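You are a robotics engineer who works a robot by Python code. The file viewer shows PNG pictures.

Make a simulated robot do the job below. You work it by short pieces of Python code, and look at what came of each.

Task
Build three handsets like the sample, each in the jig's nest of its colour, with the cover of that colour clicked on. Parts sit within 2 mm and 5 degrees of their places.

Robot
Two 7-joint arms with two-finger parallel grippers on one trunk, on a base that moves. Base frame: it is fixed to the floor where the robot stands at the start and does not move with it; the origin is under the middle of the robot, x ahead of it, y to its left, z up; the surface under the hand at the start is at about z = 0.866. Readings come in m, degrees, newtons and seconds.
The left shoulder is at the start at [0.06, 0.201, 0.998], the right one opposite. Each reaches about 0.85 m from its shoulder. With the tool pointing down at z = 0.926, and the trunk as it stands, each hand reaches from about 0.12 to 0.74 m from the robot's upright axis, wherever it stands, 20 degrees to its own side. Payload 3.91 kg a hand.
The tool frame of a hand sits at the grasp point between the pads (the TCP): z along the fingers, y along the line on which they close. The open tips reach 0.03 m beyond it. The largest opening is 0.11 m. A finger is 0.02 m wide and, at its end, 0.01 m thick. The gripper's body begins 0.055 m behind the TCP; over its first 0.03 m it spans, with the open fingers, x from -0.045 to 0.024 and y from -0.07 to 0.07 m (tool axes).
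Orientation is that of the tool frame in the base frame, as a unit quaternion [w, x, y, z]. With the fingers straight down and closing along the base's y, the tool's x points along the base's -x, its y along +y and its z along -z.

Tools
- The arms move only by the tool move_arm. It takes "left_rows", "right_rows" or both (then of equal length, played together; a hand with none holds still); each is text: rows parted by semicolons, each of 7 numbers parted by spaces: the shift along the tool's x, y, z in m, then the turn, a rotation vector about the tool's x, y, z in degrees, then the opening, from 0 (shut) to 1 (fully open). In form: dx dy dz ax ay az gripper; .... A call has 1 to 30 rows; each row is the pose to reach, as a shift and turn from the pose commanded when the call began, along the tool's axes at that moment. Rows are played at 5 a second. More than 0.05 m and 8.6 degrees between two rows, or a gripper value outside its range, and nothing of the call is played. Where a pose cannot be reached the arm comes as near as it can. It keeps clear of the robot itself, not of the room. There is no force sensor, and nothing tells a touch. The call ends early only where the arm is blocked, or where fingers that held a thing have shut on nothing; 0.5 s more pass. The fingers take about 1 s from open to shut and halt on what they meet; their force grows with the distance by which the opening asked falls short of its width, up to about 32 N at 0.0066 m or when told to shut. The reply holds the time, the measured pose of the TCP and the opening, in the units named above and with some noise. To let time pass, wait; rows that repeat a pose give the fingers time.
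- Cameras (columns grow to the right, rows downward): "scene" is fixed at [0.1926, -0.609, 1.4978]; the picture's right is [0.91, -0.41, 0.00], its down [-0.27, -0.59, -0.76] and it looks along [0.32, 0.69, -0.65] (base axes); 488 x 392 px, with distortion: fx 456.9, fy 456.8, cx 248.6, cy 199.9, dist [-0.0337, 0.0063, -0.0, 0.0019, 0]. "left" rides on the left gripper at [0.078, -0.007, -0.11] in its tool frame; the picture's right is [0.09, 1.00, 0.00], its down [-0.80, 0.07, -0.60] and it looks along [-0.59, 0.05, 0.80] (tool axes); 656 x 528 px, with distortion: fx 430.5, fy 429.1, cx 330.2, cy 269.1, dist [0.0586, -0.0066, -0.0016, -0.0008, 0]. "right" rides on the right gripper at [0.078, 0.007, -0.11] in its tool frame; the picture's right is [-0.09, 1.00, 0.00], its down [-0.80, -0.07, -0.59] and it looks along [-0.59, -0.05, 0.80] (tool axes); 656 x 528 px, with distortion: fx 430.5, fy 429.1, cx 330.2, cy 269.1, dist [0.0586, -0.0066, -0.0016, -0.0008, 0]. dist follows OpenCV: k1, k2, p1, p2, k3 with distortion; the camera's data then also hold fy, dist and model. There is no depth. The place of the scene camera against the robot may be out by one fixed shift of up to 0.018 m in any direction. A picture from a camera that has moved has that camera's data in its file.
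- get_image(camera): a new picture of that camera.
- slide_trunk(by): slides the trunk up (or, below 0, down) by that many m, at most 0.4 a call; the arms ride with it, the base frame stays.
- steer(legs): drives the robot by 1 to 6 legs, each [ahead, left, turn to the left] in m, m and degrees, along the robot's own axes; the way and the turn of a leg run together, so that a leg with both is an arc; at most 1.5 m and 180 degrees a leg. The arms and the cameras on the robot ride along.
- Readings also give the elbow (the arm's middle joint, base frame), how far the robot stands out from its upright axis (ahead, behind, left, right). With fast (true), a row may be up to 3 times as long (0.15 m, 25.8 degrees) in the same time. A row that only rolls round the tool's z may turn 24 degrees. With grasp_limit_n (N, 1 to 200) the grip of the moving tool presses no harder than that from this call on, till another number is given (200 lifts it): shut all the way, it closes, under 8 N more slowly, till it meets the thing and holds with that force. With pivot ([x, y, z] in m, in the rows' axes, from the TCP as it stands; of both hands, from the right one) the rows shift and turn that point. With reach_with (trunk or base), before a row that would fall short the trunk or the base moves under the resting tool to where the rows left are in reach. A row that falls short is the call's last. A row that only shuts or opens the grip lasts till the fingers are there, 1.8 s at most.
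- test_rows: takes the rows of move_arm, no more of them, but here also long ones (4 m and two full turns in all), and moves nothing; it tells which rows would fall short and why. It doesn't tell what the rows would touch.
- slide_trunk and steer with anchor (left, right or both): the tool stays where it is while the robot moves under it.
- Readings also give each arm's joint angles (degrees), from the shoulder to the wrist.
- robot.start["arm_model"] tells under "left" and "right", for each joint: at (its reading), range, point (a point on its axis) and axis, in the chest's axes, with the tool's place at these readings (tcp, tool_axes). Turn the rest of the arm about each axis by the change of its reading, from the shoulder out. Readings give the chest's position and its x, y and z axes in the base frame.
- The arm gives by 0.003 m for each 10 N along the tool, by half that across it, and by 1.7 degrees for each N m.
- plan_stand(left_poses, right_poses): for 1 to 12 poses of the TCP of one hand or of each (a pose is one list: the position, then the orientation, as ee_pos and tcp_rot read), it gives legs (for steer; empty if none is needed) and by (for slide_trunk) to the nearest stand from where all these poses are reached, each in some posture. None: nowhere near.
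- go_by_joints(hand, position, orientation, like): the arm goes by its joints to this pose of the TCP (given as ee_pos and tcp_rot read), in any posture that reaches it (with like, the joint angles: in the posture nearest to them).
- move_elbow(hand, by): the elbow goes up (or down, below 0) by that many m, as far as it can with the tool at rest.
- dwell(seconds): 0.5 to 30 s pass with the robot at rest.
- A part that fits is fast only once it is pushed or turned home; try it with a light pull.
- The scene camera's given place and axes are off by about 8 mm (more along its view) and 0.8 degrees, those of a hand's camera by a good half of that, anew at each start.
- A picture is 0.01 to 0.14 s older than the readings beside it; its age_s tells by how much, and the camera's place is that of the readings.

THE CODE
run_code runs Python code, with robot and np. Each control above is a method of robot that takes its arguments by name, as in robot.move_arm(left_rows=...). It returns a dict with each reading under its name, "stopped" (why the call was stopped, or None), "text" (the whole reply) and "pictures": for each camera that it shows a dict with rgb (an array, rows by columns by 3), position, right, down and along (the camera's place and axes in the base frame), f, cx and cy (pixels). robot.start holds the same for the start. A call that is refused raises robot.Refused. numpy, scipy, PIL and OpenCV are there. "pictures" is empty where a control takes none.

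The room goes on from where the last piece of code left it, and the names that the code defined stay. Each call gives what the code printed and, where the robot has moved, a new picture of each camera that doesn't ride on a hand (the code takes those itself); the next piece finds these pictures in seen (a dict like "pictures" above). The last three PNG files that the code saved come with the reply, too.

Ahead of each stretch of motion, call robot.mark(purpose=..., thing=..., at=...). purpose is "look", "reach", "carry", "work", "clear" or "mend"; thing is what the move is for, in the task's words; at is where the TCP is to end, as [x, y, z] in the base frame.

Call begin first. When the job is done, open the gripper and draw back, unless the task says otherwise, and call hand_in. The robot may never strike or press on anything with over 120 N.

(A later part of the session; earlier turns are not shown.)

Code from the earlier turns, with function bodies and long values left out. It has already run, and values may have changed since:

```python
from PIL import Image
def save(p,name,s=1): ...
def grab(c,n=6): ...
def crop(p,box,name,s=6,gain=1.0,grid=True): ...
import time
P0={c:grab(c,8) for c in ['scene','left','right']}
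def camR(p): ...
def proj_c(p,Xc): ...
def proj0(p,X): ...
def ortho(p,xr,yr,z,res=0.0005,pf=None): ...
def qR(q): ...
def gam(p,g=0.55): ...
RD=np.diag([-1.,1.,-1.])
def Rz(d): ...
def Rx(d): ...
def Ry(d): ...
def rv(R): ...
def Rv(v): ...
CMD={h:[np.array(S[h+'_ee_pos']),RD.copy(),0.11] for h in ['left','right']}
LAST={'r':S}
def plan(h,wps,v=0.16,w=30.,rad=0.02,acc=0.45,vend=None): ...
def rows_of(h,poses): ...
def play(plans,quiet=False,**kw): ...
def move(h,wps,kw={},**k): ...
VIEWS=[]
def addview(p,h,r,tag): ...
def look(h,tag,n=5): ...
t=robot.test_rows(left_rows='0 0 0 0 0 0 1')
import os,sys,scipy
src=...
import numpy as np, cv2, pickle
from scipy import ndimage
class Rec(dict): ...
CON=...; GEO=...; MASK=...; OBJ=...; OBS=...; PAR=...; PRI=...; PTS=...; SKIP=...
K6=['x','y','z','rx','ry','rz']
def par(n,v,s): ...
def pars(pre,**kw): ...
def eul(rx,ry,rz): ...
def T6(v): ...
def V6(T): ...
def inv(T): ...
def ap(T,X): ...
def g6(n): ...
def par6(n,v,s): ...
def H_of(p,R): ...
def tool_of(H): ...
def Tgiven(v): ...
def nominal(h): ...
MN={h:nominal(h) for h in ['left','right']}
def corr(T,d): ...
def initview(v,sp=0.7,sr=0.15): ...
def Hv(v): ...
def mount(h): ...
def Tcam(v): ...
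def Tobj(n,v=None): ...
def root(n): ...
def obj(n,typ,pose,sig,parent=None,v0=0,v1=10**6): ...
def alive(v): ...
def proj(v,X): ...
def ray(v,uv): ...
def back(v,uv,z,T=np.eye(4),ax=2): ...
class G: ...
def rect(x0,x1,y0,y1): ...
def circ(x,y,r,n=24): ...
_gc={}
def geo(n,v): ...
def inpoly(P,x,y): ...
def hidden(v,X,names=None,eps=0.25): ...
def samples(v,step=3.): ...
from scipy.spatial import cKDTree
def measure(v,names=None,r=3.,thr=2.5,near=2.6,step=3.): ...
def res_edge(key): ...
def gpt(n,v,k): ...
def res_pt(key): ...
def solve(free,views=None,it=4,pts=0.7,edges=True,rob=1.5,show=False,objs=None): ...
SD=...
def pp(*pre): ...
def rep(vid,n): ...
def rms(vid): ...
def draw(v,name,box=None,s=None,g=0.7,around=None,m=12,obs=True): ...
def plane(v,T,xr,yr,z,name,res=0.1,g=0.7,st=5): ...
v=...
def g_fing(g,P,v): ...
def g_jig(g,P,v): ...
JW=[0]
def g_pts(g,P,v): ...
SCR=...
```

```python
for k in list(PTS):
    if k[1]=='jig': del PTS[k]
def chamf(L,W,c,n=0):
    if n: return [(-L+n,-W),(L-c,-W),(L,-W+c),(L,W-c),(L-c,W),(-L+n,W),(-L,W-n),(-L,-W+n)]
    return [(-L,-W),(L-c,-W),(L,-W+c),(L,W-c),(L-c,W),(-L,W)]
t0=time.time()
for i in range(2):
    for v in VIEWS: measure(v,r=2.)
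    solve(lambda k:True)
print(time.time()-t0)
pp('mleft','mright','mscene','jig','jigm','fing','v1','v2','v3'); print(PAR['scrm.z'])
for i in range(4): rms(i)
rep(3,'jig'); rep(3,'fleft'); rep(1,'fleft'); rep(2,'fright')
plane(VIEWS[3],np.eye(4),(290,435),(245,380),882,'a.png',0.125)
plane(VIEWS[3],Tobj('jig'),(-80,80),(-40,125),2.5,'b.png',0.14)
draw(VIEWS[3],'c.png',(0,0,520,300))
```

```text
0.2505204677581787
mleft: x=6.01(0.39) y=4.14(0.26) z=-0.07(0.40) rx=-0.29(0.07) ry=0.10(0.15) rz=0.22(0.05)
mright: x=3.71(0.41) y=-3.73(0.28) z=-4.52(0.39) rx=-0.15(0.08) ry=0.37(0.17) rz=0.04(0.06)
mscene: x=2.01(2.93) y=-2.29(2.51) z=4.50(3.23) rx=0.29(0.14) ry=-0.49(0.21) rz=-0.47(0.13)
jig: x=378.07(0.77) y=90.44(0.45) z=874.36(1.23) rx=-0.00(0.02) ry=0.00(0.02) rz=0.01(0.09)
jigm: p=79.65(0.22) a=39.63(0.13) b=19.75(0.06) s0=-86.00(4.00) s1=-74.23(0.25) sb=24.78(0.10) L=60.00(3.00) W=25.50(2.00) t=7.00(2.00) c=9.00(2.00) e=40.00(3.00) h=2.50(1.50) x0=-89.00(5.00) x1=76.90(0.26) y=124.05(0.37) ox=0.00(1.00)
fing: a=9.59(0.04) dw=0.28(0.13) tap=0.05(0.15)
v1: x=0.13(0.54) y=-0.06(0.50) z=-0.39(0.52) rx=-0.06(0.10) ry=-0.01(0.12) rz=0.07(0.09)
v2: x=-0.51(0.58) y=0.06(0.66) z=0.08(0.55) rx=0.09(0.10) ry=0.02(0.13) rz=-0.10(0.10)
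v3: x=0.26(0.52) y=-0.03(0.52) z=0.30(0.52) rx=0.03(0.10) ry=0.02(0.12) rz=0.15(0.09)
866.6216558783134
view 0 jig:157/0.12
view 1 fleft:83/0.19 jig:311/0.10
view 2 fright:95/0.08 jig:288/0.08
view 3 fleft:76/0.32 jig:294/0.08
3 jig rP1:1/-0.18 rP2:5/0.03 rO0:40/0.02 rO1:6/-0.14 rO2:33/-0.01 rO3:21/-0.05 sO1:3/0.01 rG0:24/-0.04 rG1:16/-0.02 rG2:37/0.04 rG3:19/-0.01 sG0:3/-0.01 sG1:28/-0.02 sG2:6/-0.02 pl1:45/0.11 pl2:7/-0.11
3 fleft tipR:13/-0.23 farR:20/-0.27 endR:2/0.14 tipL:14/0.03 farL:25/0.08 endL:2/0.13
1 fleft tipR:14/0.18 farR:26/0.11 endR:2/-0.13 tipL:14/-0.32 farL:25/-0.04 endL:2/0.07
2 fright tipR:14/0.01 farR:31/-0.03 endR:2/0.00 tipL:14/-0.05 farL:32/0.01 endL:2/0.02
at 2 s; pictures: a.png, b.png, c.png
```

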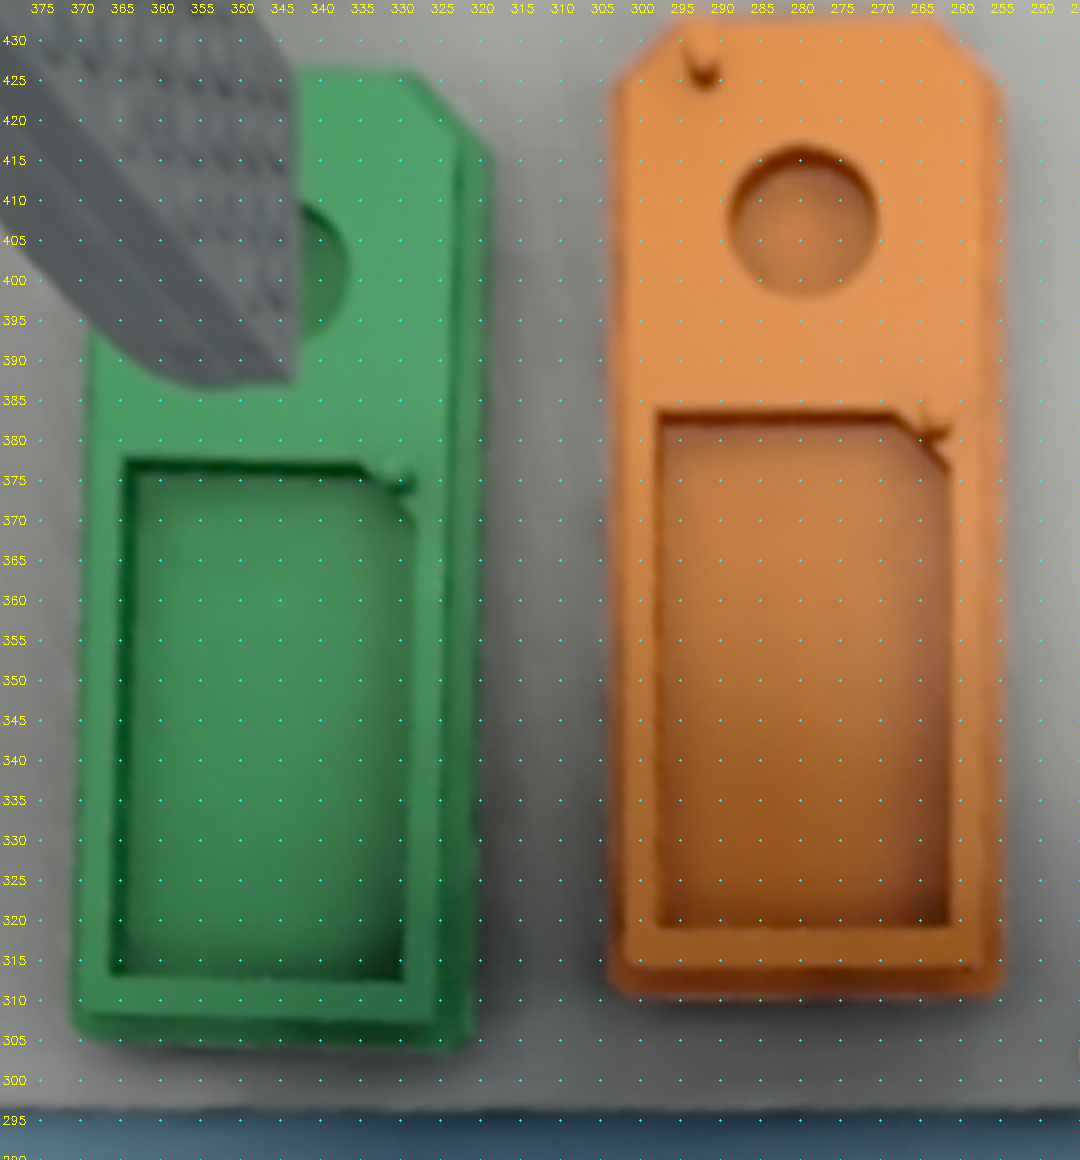

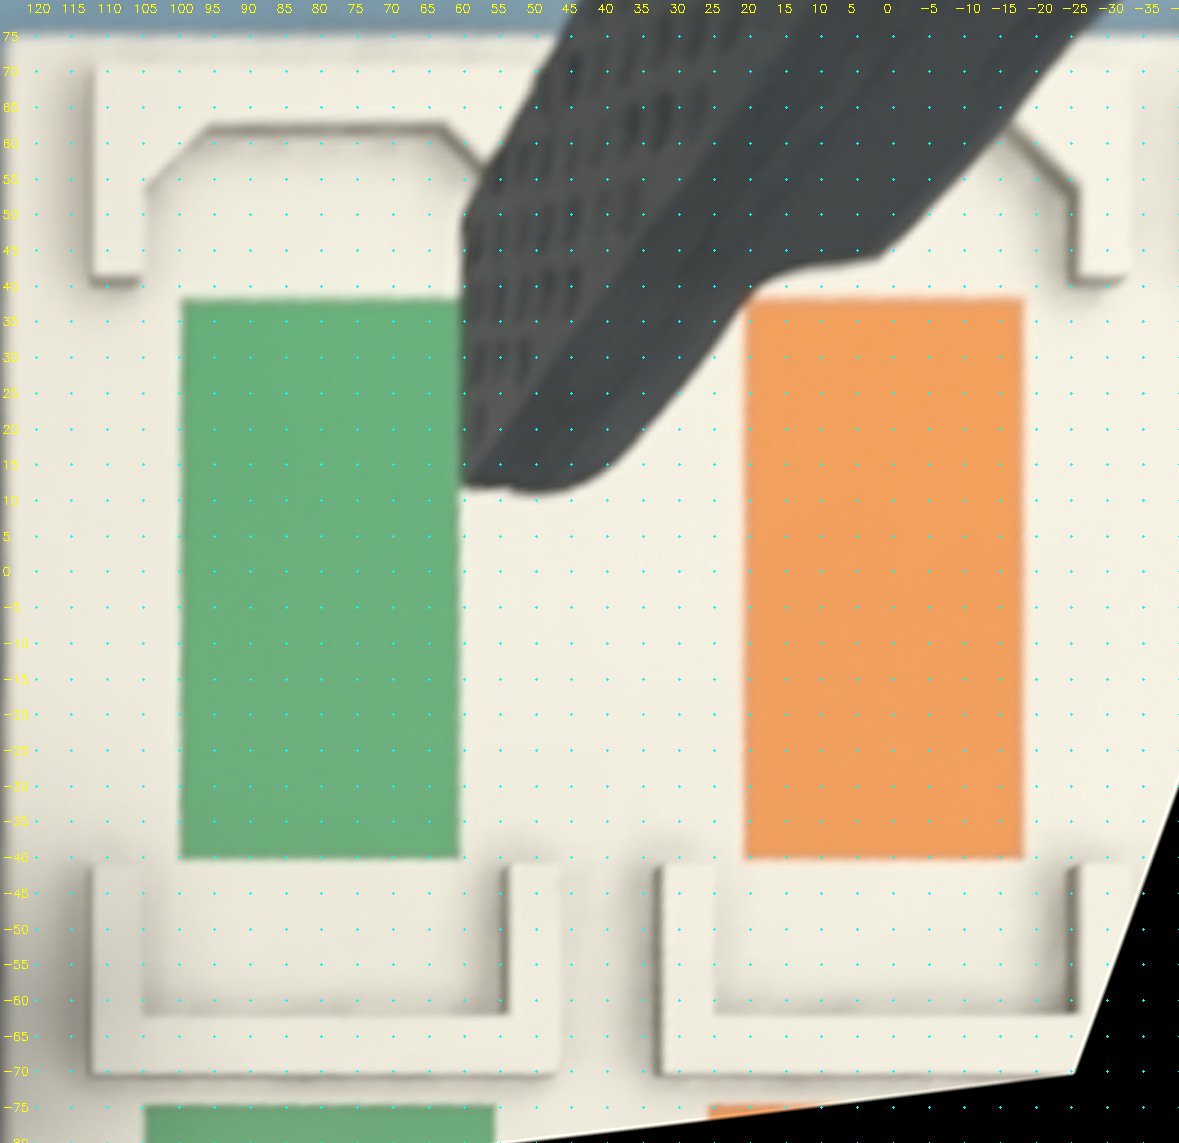

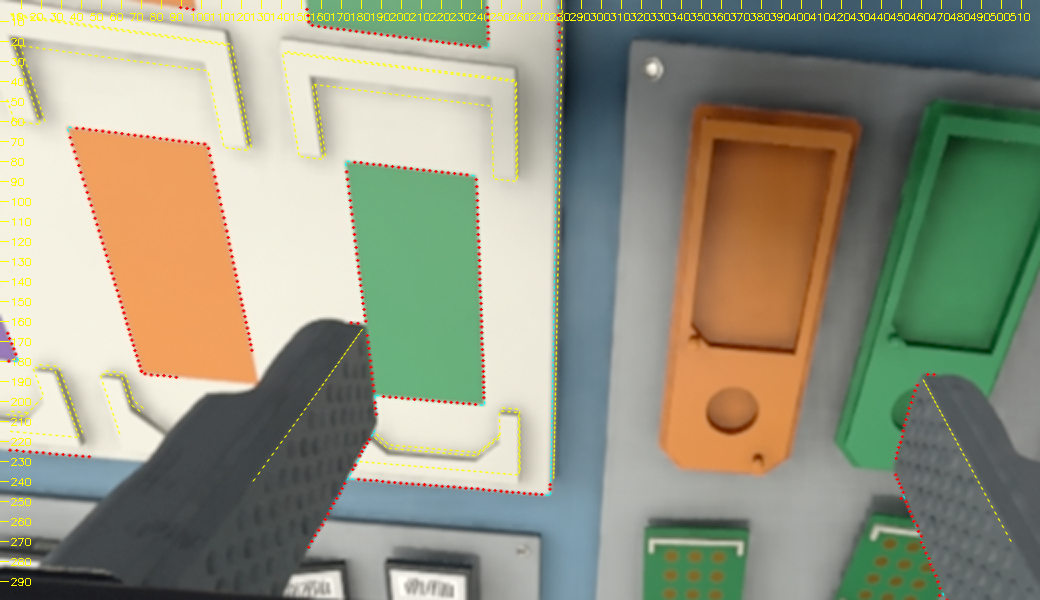

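```python
for v in VIEWS[1:]: par('v%d.dw'%v['id'],0,.15)
pars('jigm',L=(62.4,1),W=(25.7,1),t=(7,1),tx=(8,1),c=(9,1),e=(41,1),h=(2.5,1))
def g_jig(g,P,v):
    L,W,t,c,e,hz,tx=P('L'),P('W'),P('t'),P('c'),P('e'),P('h'),P('tx')
    for i,n in((-1,'P'),(0,'O'),(1,'G')):
        y=i*P('p'); 
        g.poly('r'+n,rect(-P('a'),P('a'),y-P('b'),y+P('b')),0); g.poly('s'+n,rect(P('s0'),P('s1'),y-P('sb'),y+P('sb')),0)
        x=P('ox')
        F=[(x+e,y-W-t),(x+L+tx,y-W-t),(x+L+tx,y+W+t),(x+e,y+W+t),(x+e,y+W),(x+L-c,y+W),(x+L,y+W-c),(x+L,y-W+c),(x+L-c,y-W),(x+e,y-W)]
        N=[(x-e,y-W-t),(x-L-tx,y-W-t),(x-L-tx,y+W+t),(x-e,y+W+t),(x-e,y+W),(x-L,y+W),(x-L,y-W),(x-e,y-W)]
        for k,Q in(('F',F),('N',N)): g.poly('b'+k+n,Q,hz,.5); g.poly('u'+k+n,Q,0,.3); g.prism(Q,0,hz)
    R=rect(P('x0'),P('x1'),-P('y'),P('y')); g.poly('pl',R,0,.6); g.poly('plb',R,-10,0); g.prism(R,-10,0)
GEO['jigm']=g_jig
def g_hou(g,P,v):
    B=chamf(P('L'),P('W'),P('c')); F=chamf(P('L')+P('fx'),P('W')+P('fy'),P('fc'),2.)
    hb,H=P('hb'),P('H')
    x0,x1,b,c=P('x0'),P('x1'),P('b'),P('bc')
    Bay=[(x0,-b),(x1-c,-b),(x1,-b+c),(x1,b),(x0,b)]; Po=circ(P('sx'),0,P('sr'),32)
    g.poly('top',B,0); g.poly('topb',B,-hb,.3); g.poly('fl',F,-hb,[.7]*5+[0,.7,0]); g.poly('flb',F,-H,[.7]*5+[0,.7,0])
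    g.poly('bay',Bay,0); g.poly('bayb',Bay,-P('bd'),.5); g.poly('sp',Po,0,one=True); g.poly('spb',Po,-P('sd'),.5,one=True)
    g.prism(B,-P('sd'),0,[Bay,Po]); g.prism(B,-P('bd'),-P('sd'),[Bay]); g.prism(B,-H,-P('bd')); g.prism(F,-H,-hb,[Bay])
    for k in'12':
        C=circ(P('px'+k),P('py'+k),1.9,8); g.poly('pin'+k,C,0,0,one=True); g.poly('pint'+k,C,4,0,one=True); g.prism(C,0,4)
        g.pt['p'+k]=(P('px'+k),P('py'+k),0); g.pt['pt'+k]=(P('px'+k),P('py'+k),P('ph'))
    g.pt['s']=(P('sx'),0,0)
GEO['hou']=g_hou
pars('hou',L=(59.5,2),W=(22.3,1),c=(7.5,1),fx=(2.5,.5),fy=(2.5,.5),fc=(9,1),hb=(6,2),H=(10,2),x0=(-54.5,2),x1=(10.3,2),b=(18.3,1),bc=(7,1),bd=(6,1.5),sx=(34,2),sr=(9.5,1),sd=(4.5,1),px1=(51.5,2),py1=(12.3,2),px2=(7.5,2),py2=(-16,2),ph=(4,2))
SG=[30,30,10,3,3,10]
obj('hO','hou',[373.5,279.7,882,0,0,0],SG); obj('hG','hou',[367,346.5,882,0,0,-1.5],SG); obj('hP','hou',[380,430,882,0,0,0],SG)
PTS[(3,'hO')]=dict(bay0=(356,68.7),bay4=(417.3,74.5),bay3=(397.3,176.8),s=(365.8,204.8))
PTS[(3,'hG')]=dict(bay0=(474,66.8),bay4=(535.7,73.5),bay3=(496,176.6))
PTS[(3,'hP')]=dict(bay0=(595.5,103.5),bay3=(608,202),s=(566.5,229.3))
PTS[(1,'hO')]=dict(bay3=(428.5,72.7),s=(398,103),top3=(410.5,138.3))
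PTS[(1,'hG')]=dict(bay3=(517.7,72),s=(483.3,102.3),top3=(490,137.3))
PTS[(1,'hP')]=dict(bay3=(618,98),s=(580.3,127.5),top3=(582.5,160))
solve(['hO','hG','hP'],edges=False); pp('hO','hG','hP')
for k in list(PTS):
    if k[1][0] in'hf': del PTS[k]
for i in range(3):
    for v in VIEWS[1:]: measure(v,r=2.)
    solve(lambda k:True)
pp('mleft','jig','jigm','hou','hO','hG','hP')
draw(VIEWS[3],'a.png',(320,40,656,270)); draw(VIEWS[1],'b.png',(350,0,656,170)); draw(VIEWS[0],'c.png',around=['hO','hP'])
```

```text
hO: x=373.25(0.50) y=279.63(0.34) z=882.31(1.81) rx=1.14(2.06) ry=0.65(0.98) rz=0.41(0.25)
hG: x=366.66(0.55) y=346.34(0.95) z=883.16(2.50) rx=-0.07(1.91) ry=0.72(0.90) rz=-1.16(0.34)
hP: x=379.98(0.64) y=427.99(1.30) z=882.62(2.02) rx=1.81(1.61) ry=1.48(0.85) rz=1.70(0.39)
mleft: x=6.38(0.40) y=3.98(0.25) z=-0.53(0.50) rx=-0.23(0.07) ry=0.13(0.13) rz=0.24(0.06)
jig: x=378.35(0.73) y=90.46(0.45) z=873.73(1.20) rx=0.00(0.02) ry=-0.00(0.02) rz=0.03(0.09)
jigm: p=79.68(0.21) a=39.65(0.12) b=19.76(0.06) s0=-86.00(4.00) s1=-74.27(0.22) sb=24.80(0.09) L=62.41(0.22) W=25.60(0.09) t=7.06(0.11) c=9.02(0.26) e=41.15(0.18) h=3.35(0.12) x0=-88.98(5.00) x1=76.92(0.24) y=124.01(0.36) ox=-0.03(0.10) tx=7.95(0.18)
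hou: L=59.44(0.25) W=22.35(0.12) c=6.96(0.16) fx=2.66(0.22) fy=2.65(0.18) fc=9.27(0.40) hb=7.80(0.31) H=12.25(0.38) x0=-54.88(0.24) x1=10.09(0.09) b=18.63(0.10) bc=7.23(0.19) bd=5.24(0.15) sx=33.42(0.15) sr=9.52(0.06) sd=5.19(0.26) px1=51.50(2.00) py1=12.30(2.00) px2=7.50(2.00) py2=-16.00(2.00) ph=4.00(2.00)
hO: x=373.76(0.74) y=279.71(0.62) z=882.20(1.38) rx=-0.62(0.53) ry=0.29(0.48) rz=0.01(0.14)
hG: x=367.59(0.75) y=346.79(0.81) z=881.58(1.40) rx=-0.75(0.49) ry=0.12(0.43) rz=-1.37(0.19)
hP: x=380.39(0.82) y=427.92(1.11) z=882.74(1.42) rx=-0.80(0.36) ry=0.64(0.30) rz=1.53(0.20)
at 2 s; pictures: a.png, b.png, c.png
```

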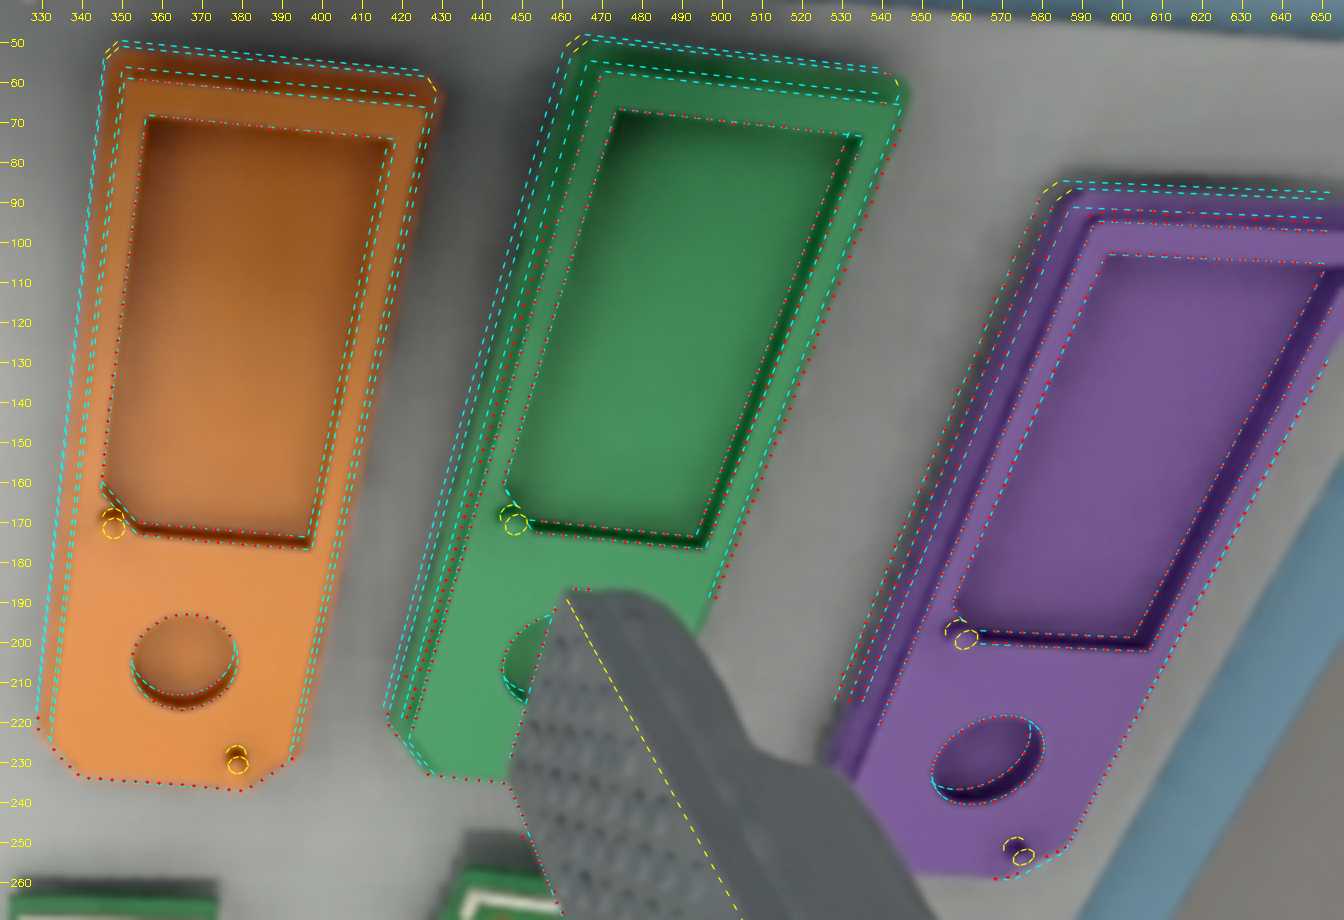

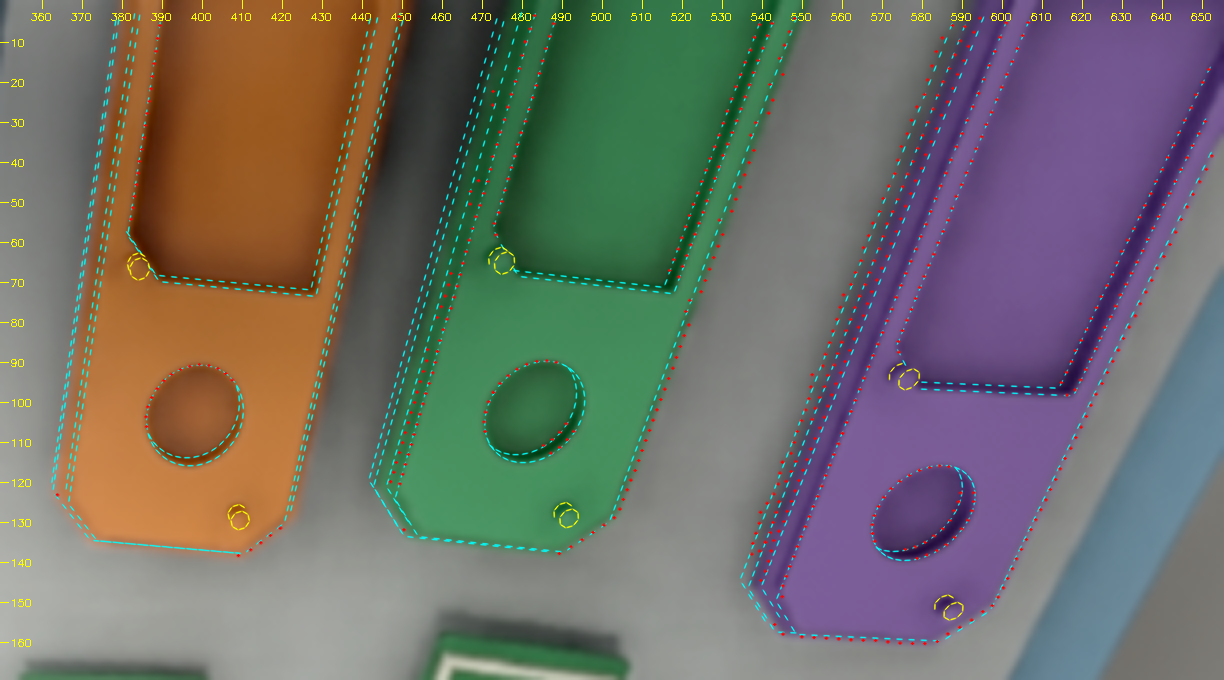

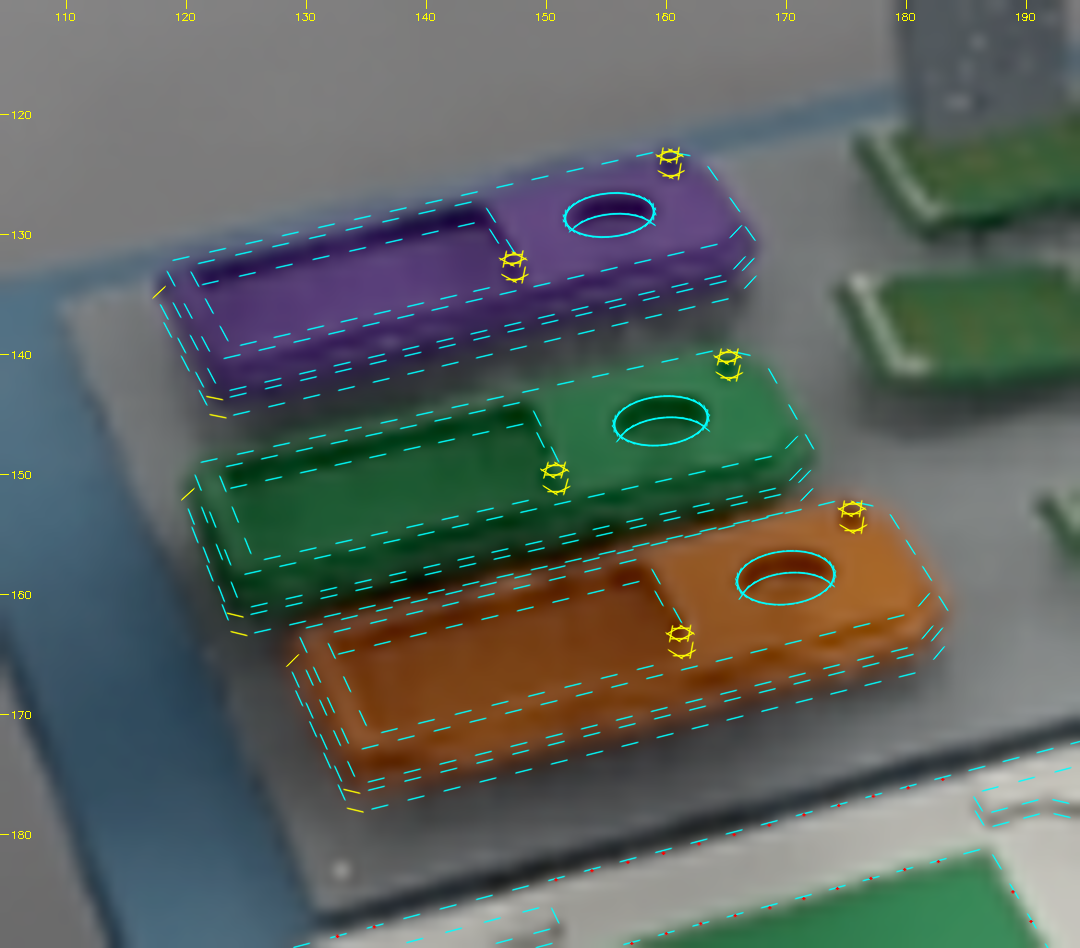

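```python
pars('hou',hb=(4.8,1),H=(7.5,1))
for n in ['hO','hG','hP']: par(n+'.rx',0,.05); par(n+'.ry',0,.05)
OFF={h:np.zeros(6) for h in ['left','right']}   # true minus commanded
def Hcmd(h): return H_of(CMD[h][0],CMD[h][1])
def dif(A,B): return np.r_[A[:3,3]-B[:3,3],rv(A[:3,:3]@B[:3,:3].T)]
def W(h,H,w=None,v=None):
    if not isinstance(H,np.ndarray) or H.shape!=(4,4): H=T6(np.r_[H,np.zeros(6-len(H))])
    p,R=tool_of(corr(H,-OFF[h])); o=(p,R,None if w is None else w/1e3)
    return o if v is None else o+(v,)
def up(H,dz,dx=0,dy=0): O=H.copy(); O[:3,3]+=[dx,dy,dz]; return O
def Tr(x=0,y=0,z=0,rx=0,ry=0,rz=0): return T6(np.array([x,y,z,rx,ry,rz],float))
def mark(purpose,thing,H): robot.mark(purpose=purpose,thing=thing,at=[round(float(a),4) for a in tool_of(H)[0]])
def look(h,tag,n=5):
    v=addview(grab(h,n),h,LAST['r'],tag); initview(v)
    if h!='scene': par('v%d.dw'%v['id'],0,.15)
    print('view',v['id'],h,tag); return v
def errs(v):
    C=H_of(v['cp'],v['cR']); print('v%d true'%v['id'],np.round(V6(Hv(v)),2),'true-cmd',np.round(dif(Hv(v),C),2),'true-cam',np.round(dif(Hv(v),v['H0']),2),'true-ee',np.round(dif(Hv(v),H_of(v['ee'],v['eR'])),2))
mark('reach','orange housing',Tr(372,279.7,873))
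move('left',[W('left',(370,279.7,912),57)])
v=look('left','over hO'); draw(v,'a.png'); errs(VIEWS[3]); errs(v)
```

```text
left rows 6 t 4.3 cmd [0.37   0.2797 0.942 ] err mm [-0.8 -0.2 -1.3] deg [-0.23  0.11 -0.11] w 0.0556 stopped None
view 4 left over hO
v3 true [ 336.11  244.85 1019.82   -0.03    0.28    0.04] true-cmd [-1.89 -0.15 -0.18 -0.03  0.28  0.04] true-cam [ 0.18 -0.03  0.4   0.   -0.    0.14] true-ee [-0.47 -2.39  1.12  0.08  0.05  0.04]
v4 true [368.1  278.44 911.4   -0.09   0.21  -0.19] true-cmd [-1.9  -1.26 -0.6  -0.09  0.21 -0.19] true-cam [0. 0. 0. 0. 0. 0.] true-ee [-1.04 -0.94  0.7   0.14  0.1  -0.07]
at 4 s; pictures: scene, a.png
```

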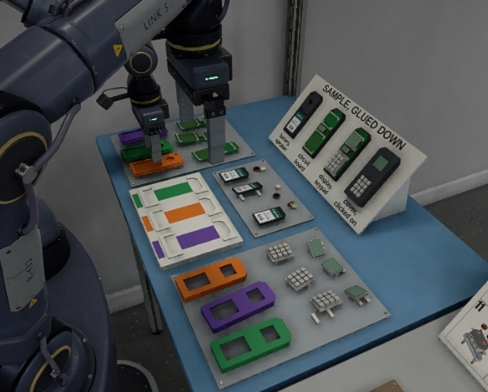

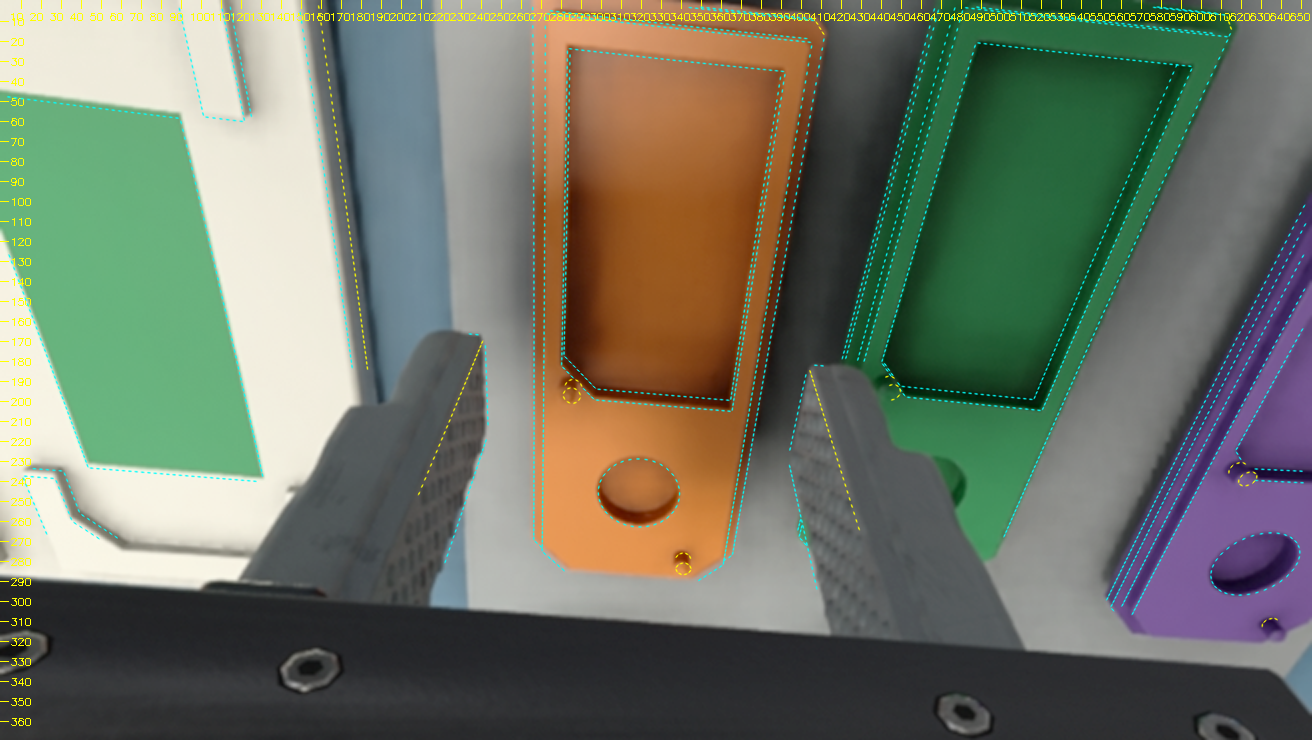

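```python
def crop(p,box,name,s=6,gain=1.0,grid=True):
    x0,y0,x1,y1=[int(v) for v in box]
    a=np.clip(p['rgb'][y0:y1,x0:x1].astype(float)*gain,0,255).astype(np.uint8)
    a=cv2.resize(a,None,fx=s,fy=s,interpolation=cv2.INTER_CUBIC); st=10 if s>=4 else 20
    if grid:
        for x in range((x0//st+1)*st,x1,st):
            X=int((x-x0+.5)*s); cv2.line(a,(X,0),(X,8),(255,255,0),1); cv2.putText(a,str(x),(X-12,20),0,.35,(255,255,0),1)
        for y in range((y0//st+1)*st,y1,st):
            Y=int((y-y0+.5)*s); cv2.line(a,(0,Y),(8,Y),(255,255,0),1); cv2.putText(a,str(y),(10,Y+4),0,.35,(255,255,0),1)
    Image.fromarray(a).save(name)
v=VIEWS[4]
print(back(v,[(215,302),(415,317)],85,Hv(v)), back(VIEWS[2],[(200,350.3),(500,331)],85,Hv(VIEWS[2])))
def g_fing(g,P,v):
    w=v['w']*500+P('dw')+PAR['v%d.dw'%v['id']]; a=P('a')
    for s,n in((-1,'R'),(1,'L')):
        g.seg('tip'+n,(-a+1.5,s*w,0),(a-1.5,s*w,0)); g.seg('far'+n,(a,s*w,2),(a+P('tap'),s*w,50))
        g.seg('end'+n,(-a,s*(w+.8),0),(-a,s*(w+3),0)); g.seg('near'+n,(-a,s*w,2),(-a-P('tap'),s*w,50),0)
        g.prism(rect(-a,a,s*w,s*(w+4)),0,90); g.prism(rect(-a-1.5,a+1,s*(w+3.5),s*(w+11.5)),-.5,90); g.prism(rect(-a-1.5,a+1,s*(w+3.5),s*(w+18)),20,90)
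    g.prism(rect(-26,45,-90,90),85,130)
GEO['fing']=g_fing
def allfit(vs=None,n=3,r=2.):
    for i in range(n):
        for v in (vs or VIEWS[1:]): measure(v,r=r)
        solve(lambda k:True)
measure(v,r=3.5); solve(['v4'],views=[4]); allfit()
pp('mleft','fing','jig','jigm','hou','hO','hG','hP'); print(PAR['scrm.z'])
for i in (1,3,4): errs(VIEWS[i]); rms(i)
rep(4,'hO'); rep(4,'hG'); rep(4,'hP'); rep(4,'fleft')
draw(v,'a.png',(240,0,656,330)); crop(gam(v,.7),(520,150,656,330),'b.png',7); crop(gam(v,.8),(255,165,400,305),'c.png',8)
```

```text
[[-23.1177 -17.8069  85.    ]
 [-22.9922  15.7828  85.    ]] [[-22.9464 -23.0294  85.    ]
 [-23.2255  25.6362  85.    ]]
mleft: x=6.18(0.34) y=3.90(0.18) z=-0.44(0.49) rx=-0.21(0.05) ry=0.07(0.10) rz=0.25(0.04)
fing: a=9.55(0.04) dw=0.21(0.14) tap=-0.01(0.12)
jig: x=378.32(0.57) y=90.38(0.40) z=873.61(0.92) rx=-0.00(0.02) ry=-0.00(0.02) rz=-0.00(0.08)
jigm: p=79.73(0.17) a=39.70(0.09) b=19.78(0.04) s0=-86.00(4.00) s1=-74.34(0.18) sb=24.82(0.08) L=62.45(0.16) W=25.59(0.07) t=7.04(0.08) c=8.98(0.18) e=41.09(0.12) h=3.43(0.07) x0=-88.99(5.00) x1=77.01(0.19) y=124.75(0.27) ox=-0.07(0.06) tx=7.99(0.13)
hou: L=58.94(0.17) W=22.09(0.06) c=7.74(0.14) fx=2.72(0.07) fy=2.81(0.03) fc=8.93(0.15) hb=3.73(0.08) H=8.20(0.11) x0=-54.14(0.15) x1=10.70(0.07) b=18.50(0.05) bc=6.99(0.09) bd=5.45(0.11) sx=34.04(0.11) sr=9.47(0.04) sd=4.50(1.00) px1=51.50(2.00) py1=12.30(2.00) px2=7.50(2.00) py2=-16.00(2.00) ph=4.00(2.00)
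hO: x=372.86(0.55) y=279.66(0.45) z=882.75(0.92) rx=0.01(0.05) ry=0.01(0.05) rz=-0.03(0.09)
hG: x=366.73(0.56) y=346.44(0.56) z=882.46(0.93) rx=0.01(0.05) ry=0.00(0.05) rz=-1.49(0.10)
hP: x=379.81(0.62) y=428.01(0.74) z=882.64(0.96) rx=-0.00(0.05) ry=0.00(0.05) rz=1.12(0.11)
865.9186046277725
v1 true [ 386.1   221.48 1097.63   -0.05    0.06    0.01] true-cmd [-0.4  -0.92  0.03 -0.05  0.06  0.01] true-cam [ 0.11 -0.19 -0.42 -0.11  0.01  0.04] true-ee [-0.34 -0.86  0.03  0.06 -0.05  0.01]
view 1 fleft:89/0.09 jig:447/0.09 hO:74/0.14 hG:99/0.10 hP:223/0.12
v3 true [ 336.06  244.94 1019.71   -0.07    0.31   -0.  ] true-cmd [-1.94 -0.06 -0.29 -0.07  0.31 -0.  ] true-cam [ 0.13  0.06  0.29 -0.03  0.03  0.1 ] true-ee [-0.52 -2.3   1.01  0.05  0.08 -0.  ]
view 3 fleft:80/0.26 jig:522/0.12 hO:218/0.18 hG:166/0.12 hP:341/0.17
v4 true [368.58 278.53 911.55  -0.17   0.15  -0.03] true-cmd [-1.42 -1.17 -0.45 -0.17  0.15 -0.03] true-cam [ 0.47  0.1   0.15 -0.08 -0.06  0.16] true-ee [-0.56 -0.85  0.85  0.06  0.03  0.08]
view 4 fleft:73/0.35 jig:347/0.12 hO:494/0.27 hG:392/0.17 hP:360/0.17
4 hO top0:87/0.02 top2:20/0.01 top3:1/-0.67 top4:84/0.07 top5:2/0.01 fl0:87/0.34 fl1:1/0.26 fl3:1/0.06 fl4:87/-0.13 fl6:5/-0.30 bay0:1/-0.47 bay1:4/-0.09 bay2:22/-0.13 bay3:1/0.41 bay4:34/-0.20 bayb1:5/0.33 bayb2:20/0.14 sp:32/-0.11
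4 hG top0:44/-0.15 top5:3/-0.05 topb0:19/0.19 fl0:32/-0.09 fl1:2/-0.02 fl4:1/-0.04 fl6:4/0.33 flb0:49/-0.02 bay0:53/0.04 bay2:22/-0.05 bay3:58/-0.04 bay4:33/0.04 bayb2:18/0.30 bayb3:54/0.21
4 hP top0:64/-0.02 top1:4/0.03 top3:3/0.09 topb0:67/0.37 fl0:71/-0.06 fl1:5/-0.08 flb0:73/-0.12 bay0:25/0.10 bay1:1/-0.09 bay2:7/0.06 bayb2:8/0.13 sp:32/0.01
4 fleft tipR:13/0.02 farR:26/0.02 endR:2/0.04 tipL:13/-0.02 farL:17/0.34 endL:2/0.30
at 4 s; pictures: a.png, b.png, c.png
```

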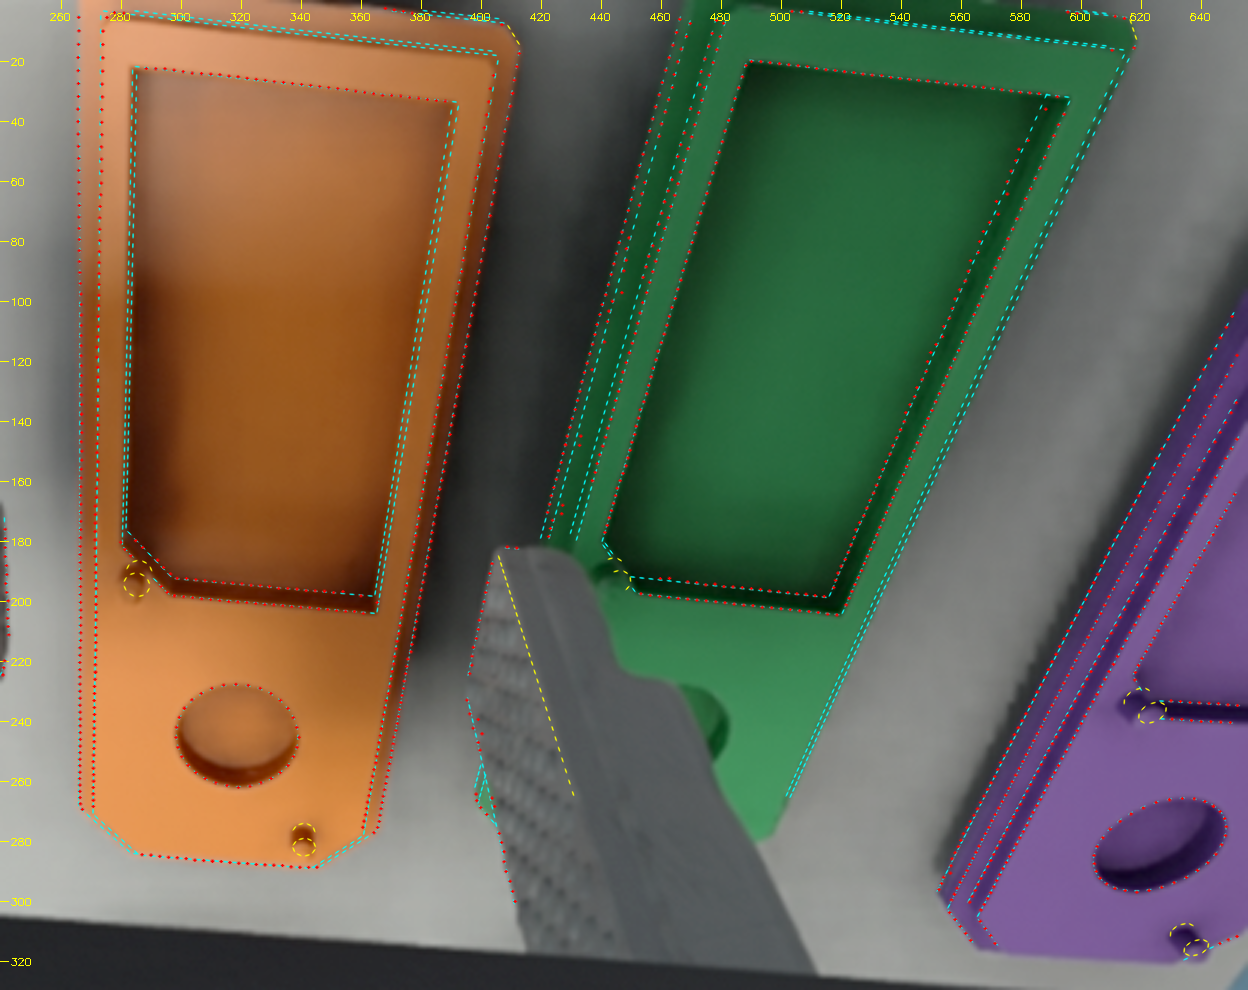

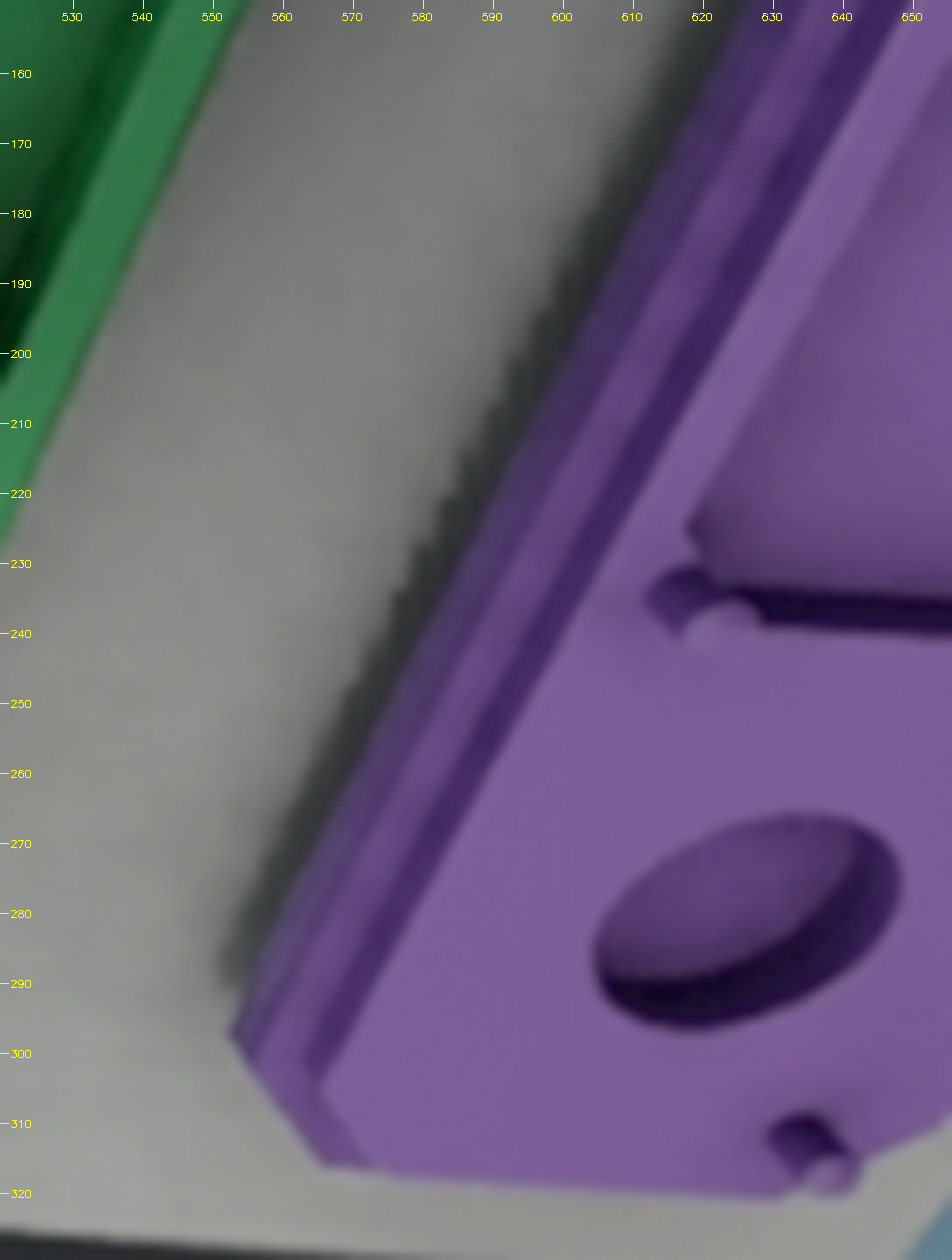

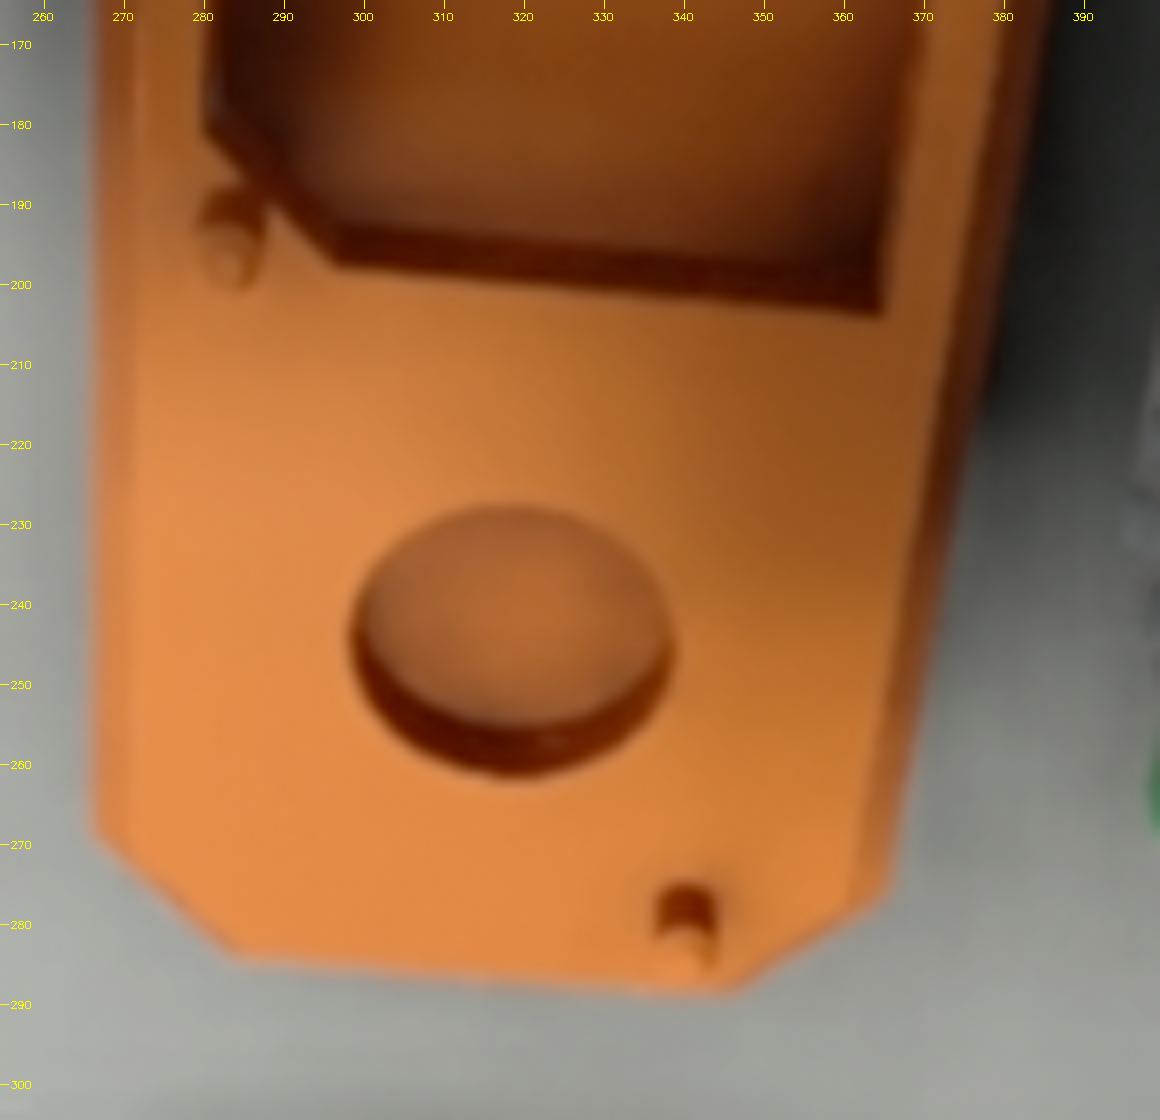

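```python
def g_hou(g,P,v):
    B=chamf(P('L'),P('W'),P('c')); F=chamf(P('L')+P('fx'),P('W')+P('fy'),P('fc'),2.)
    hb,H=P('hb'),P('H')
    x0,x1,b,c=P('x0'),P('x1'),P('b'),P('bc')
    Bay=[(x0,-b),(x1-c,-b),(x1,-b+c),(x1,b),(x0,b)]; Po=circ(P('sx'),0,P('sr'),32)
    g.poly('top',B,0); g.poly('topb',B,-hb,.3); g.poly('fl',F,-hb,[.7]*5+[0,.7,0]); g.poly('flb',F,-H,[.7]*5+[0,.7,0])
    g.poly('bay',Bay,0); g.poly('bayb',Bay,-P('bd'),.5); g.poly('sp',Po,0,one=True); g.poly('spb',Po,-P('sd'),.5,one=True)
    g.prism(B,-hb,0,[Bay,Po]); g.prism(F,-H,-hb,[Bay,Po]); g.prism(F,-H,-max(P('bd'),P('sd')))
    for k in'12':
        C=circ(P('px'+k),P('py'+k),P('pr'),12); g.poly('pin'+k,C,0,.5,one=True); g.poly('pint'+k,C,4.5,0,one=True); g.prism(C,0,4.5)
        g.pt['p'+k]=(P('px'+k),P('py'+k),0); g.pt['pt'+k]=(P('px'+k),P('py'+k),P('ph'))
    g.pt['s']=(P('sx'),0,0)
GEO['hou']=g_hou; pars('hou',pr=(1.8,.2),px1=(52,1),py1=(12.1,1),px2=(8,1),py2=(-16.7,1))
def setoff(v): OFF[v['hand']]=dif(Hv(v),H_of(v['cp'],v['cR']))
setoff(VIEWS[4])
Hg=Tobj('hO')@Tr(0,0,-7.5); print(V6(Hg))
move('left',[W('left',up(Hg,14),None,0.08),W('left',Hg,None,0.04)])
v=look('left','at hO')
def fitview(v,free=(),rs=(4,2.5,2),views=None):
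    for r in rs: measure(v,r=r); solve(['v%d'%v['id']]+list(free),views=views)
    errs(v); rms(v['id'])
fitview(v); print('housing in hand frame',V6(inv(Hv(v))@Tobj('hO'))); draw(v,'a.png')
```

```text
[372.8555 279.6619 875.25     0.0133   0.0074  -0.0338]
left rows 4 t 5.5 cmd [0.3742 0.2807 0.9057] err mm [-2.21  0.07  1.2 ] deg [0.05 0.14 0.  ] w 0.0556 stopped None
view 5 left at hO
v5 true [372.32 279.17 876.12   0.28   0.05  -0.07] true-cmd [-1.96 -1.66  0.42  0.09  0.19 -0.07] true-cam [-0.13 -1.26  0.9  -0.02  0.1   0.07] true-ee [ 0.32 -1.75 -0.78  0.05  0.05 -0.07]
view 5 fleft:79/0.24 jig:226/0.36 hO:603/0.37 hG:450/0.25 hP:120/0.42
housing in hand frame [ 0.5301  0.5248  6.6328 -0.2638 -0.0432  0.0405]
at 6 s; pictures: scene, a.png
```

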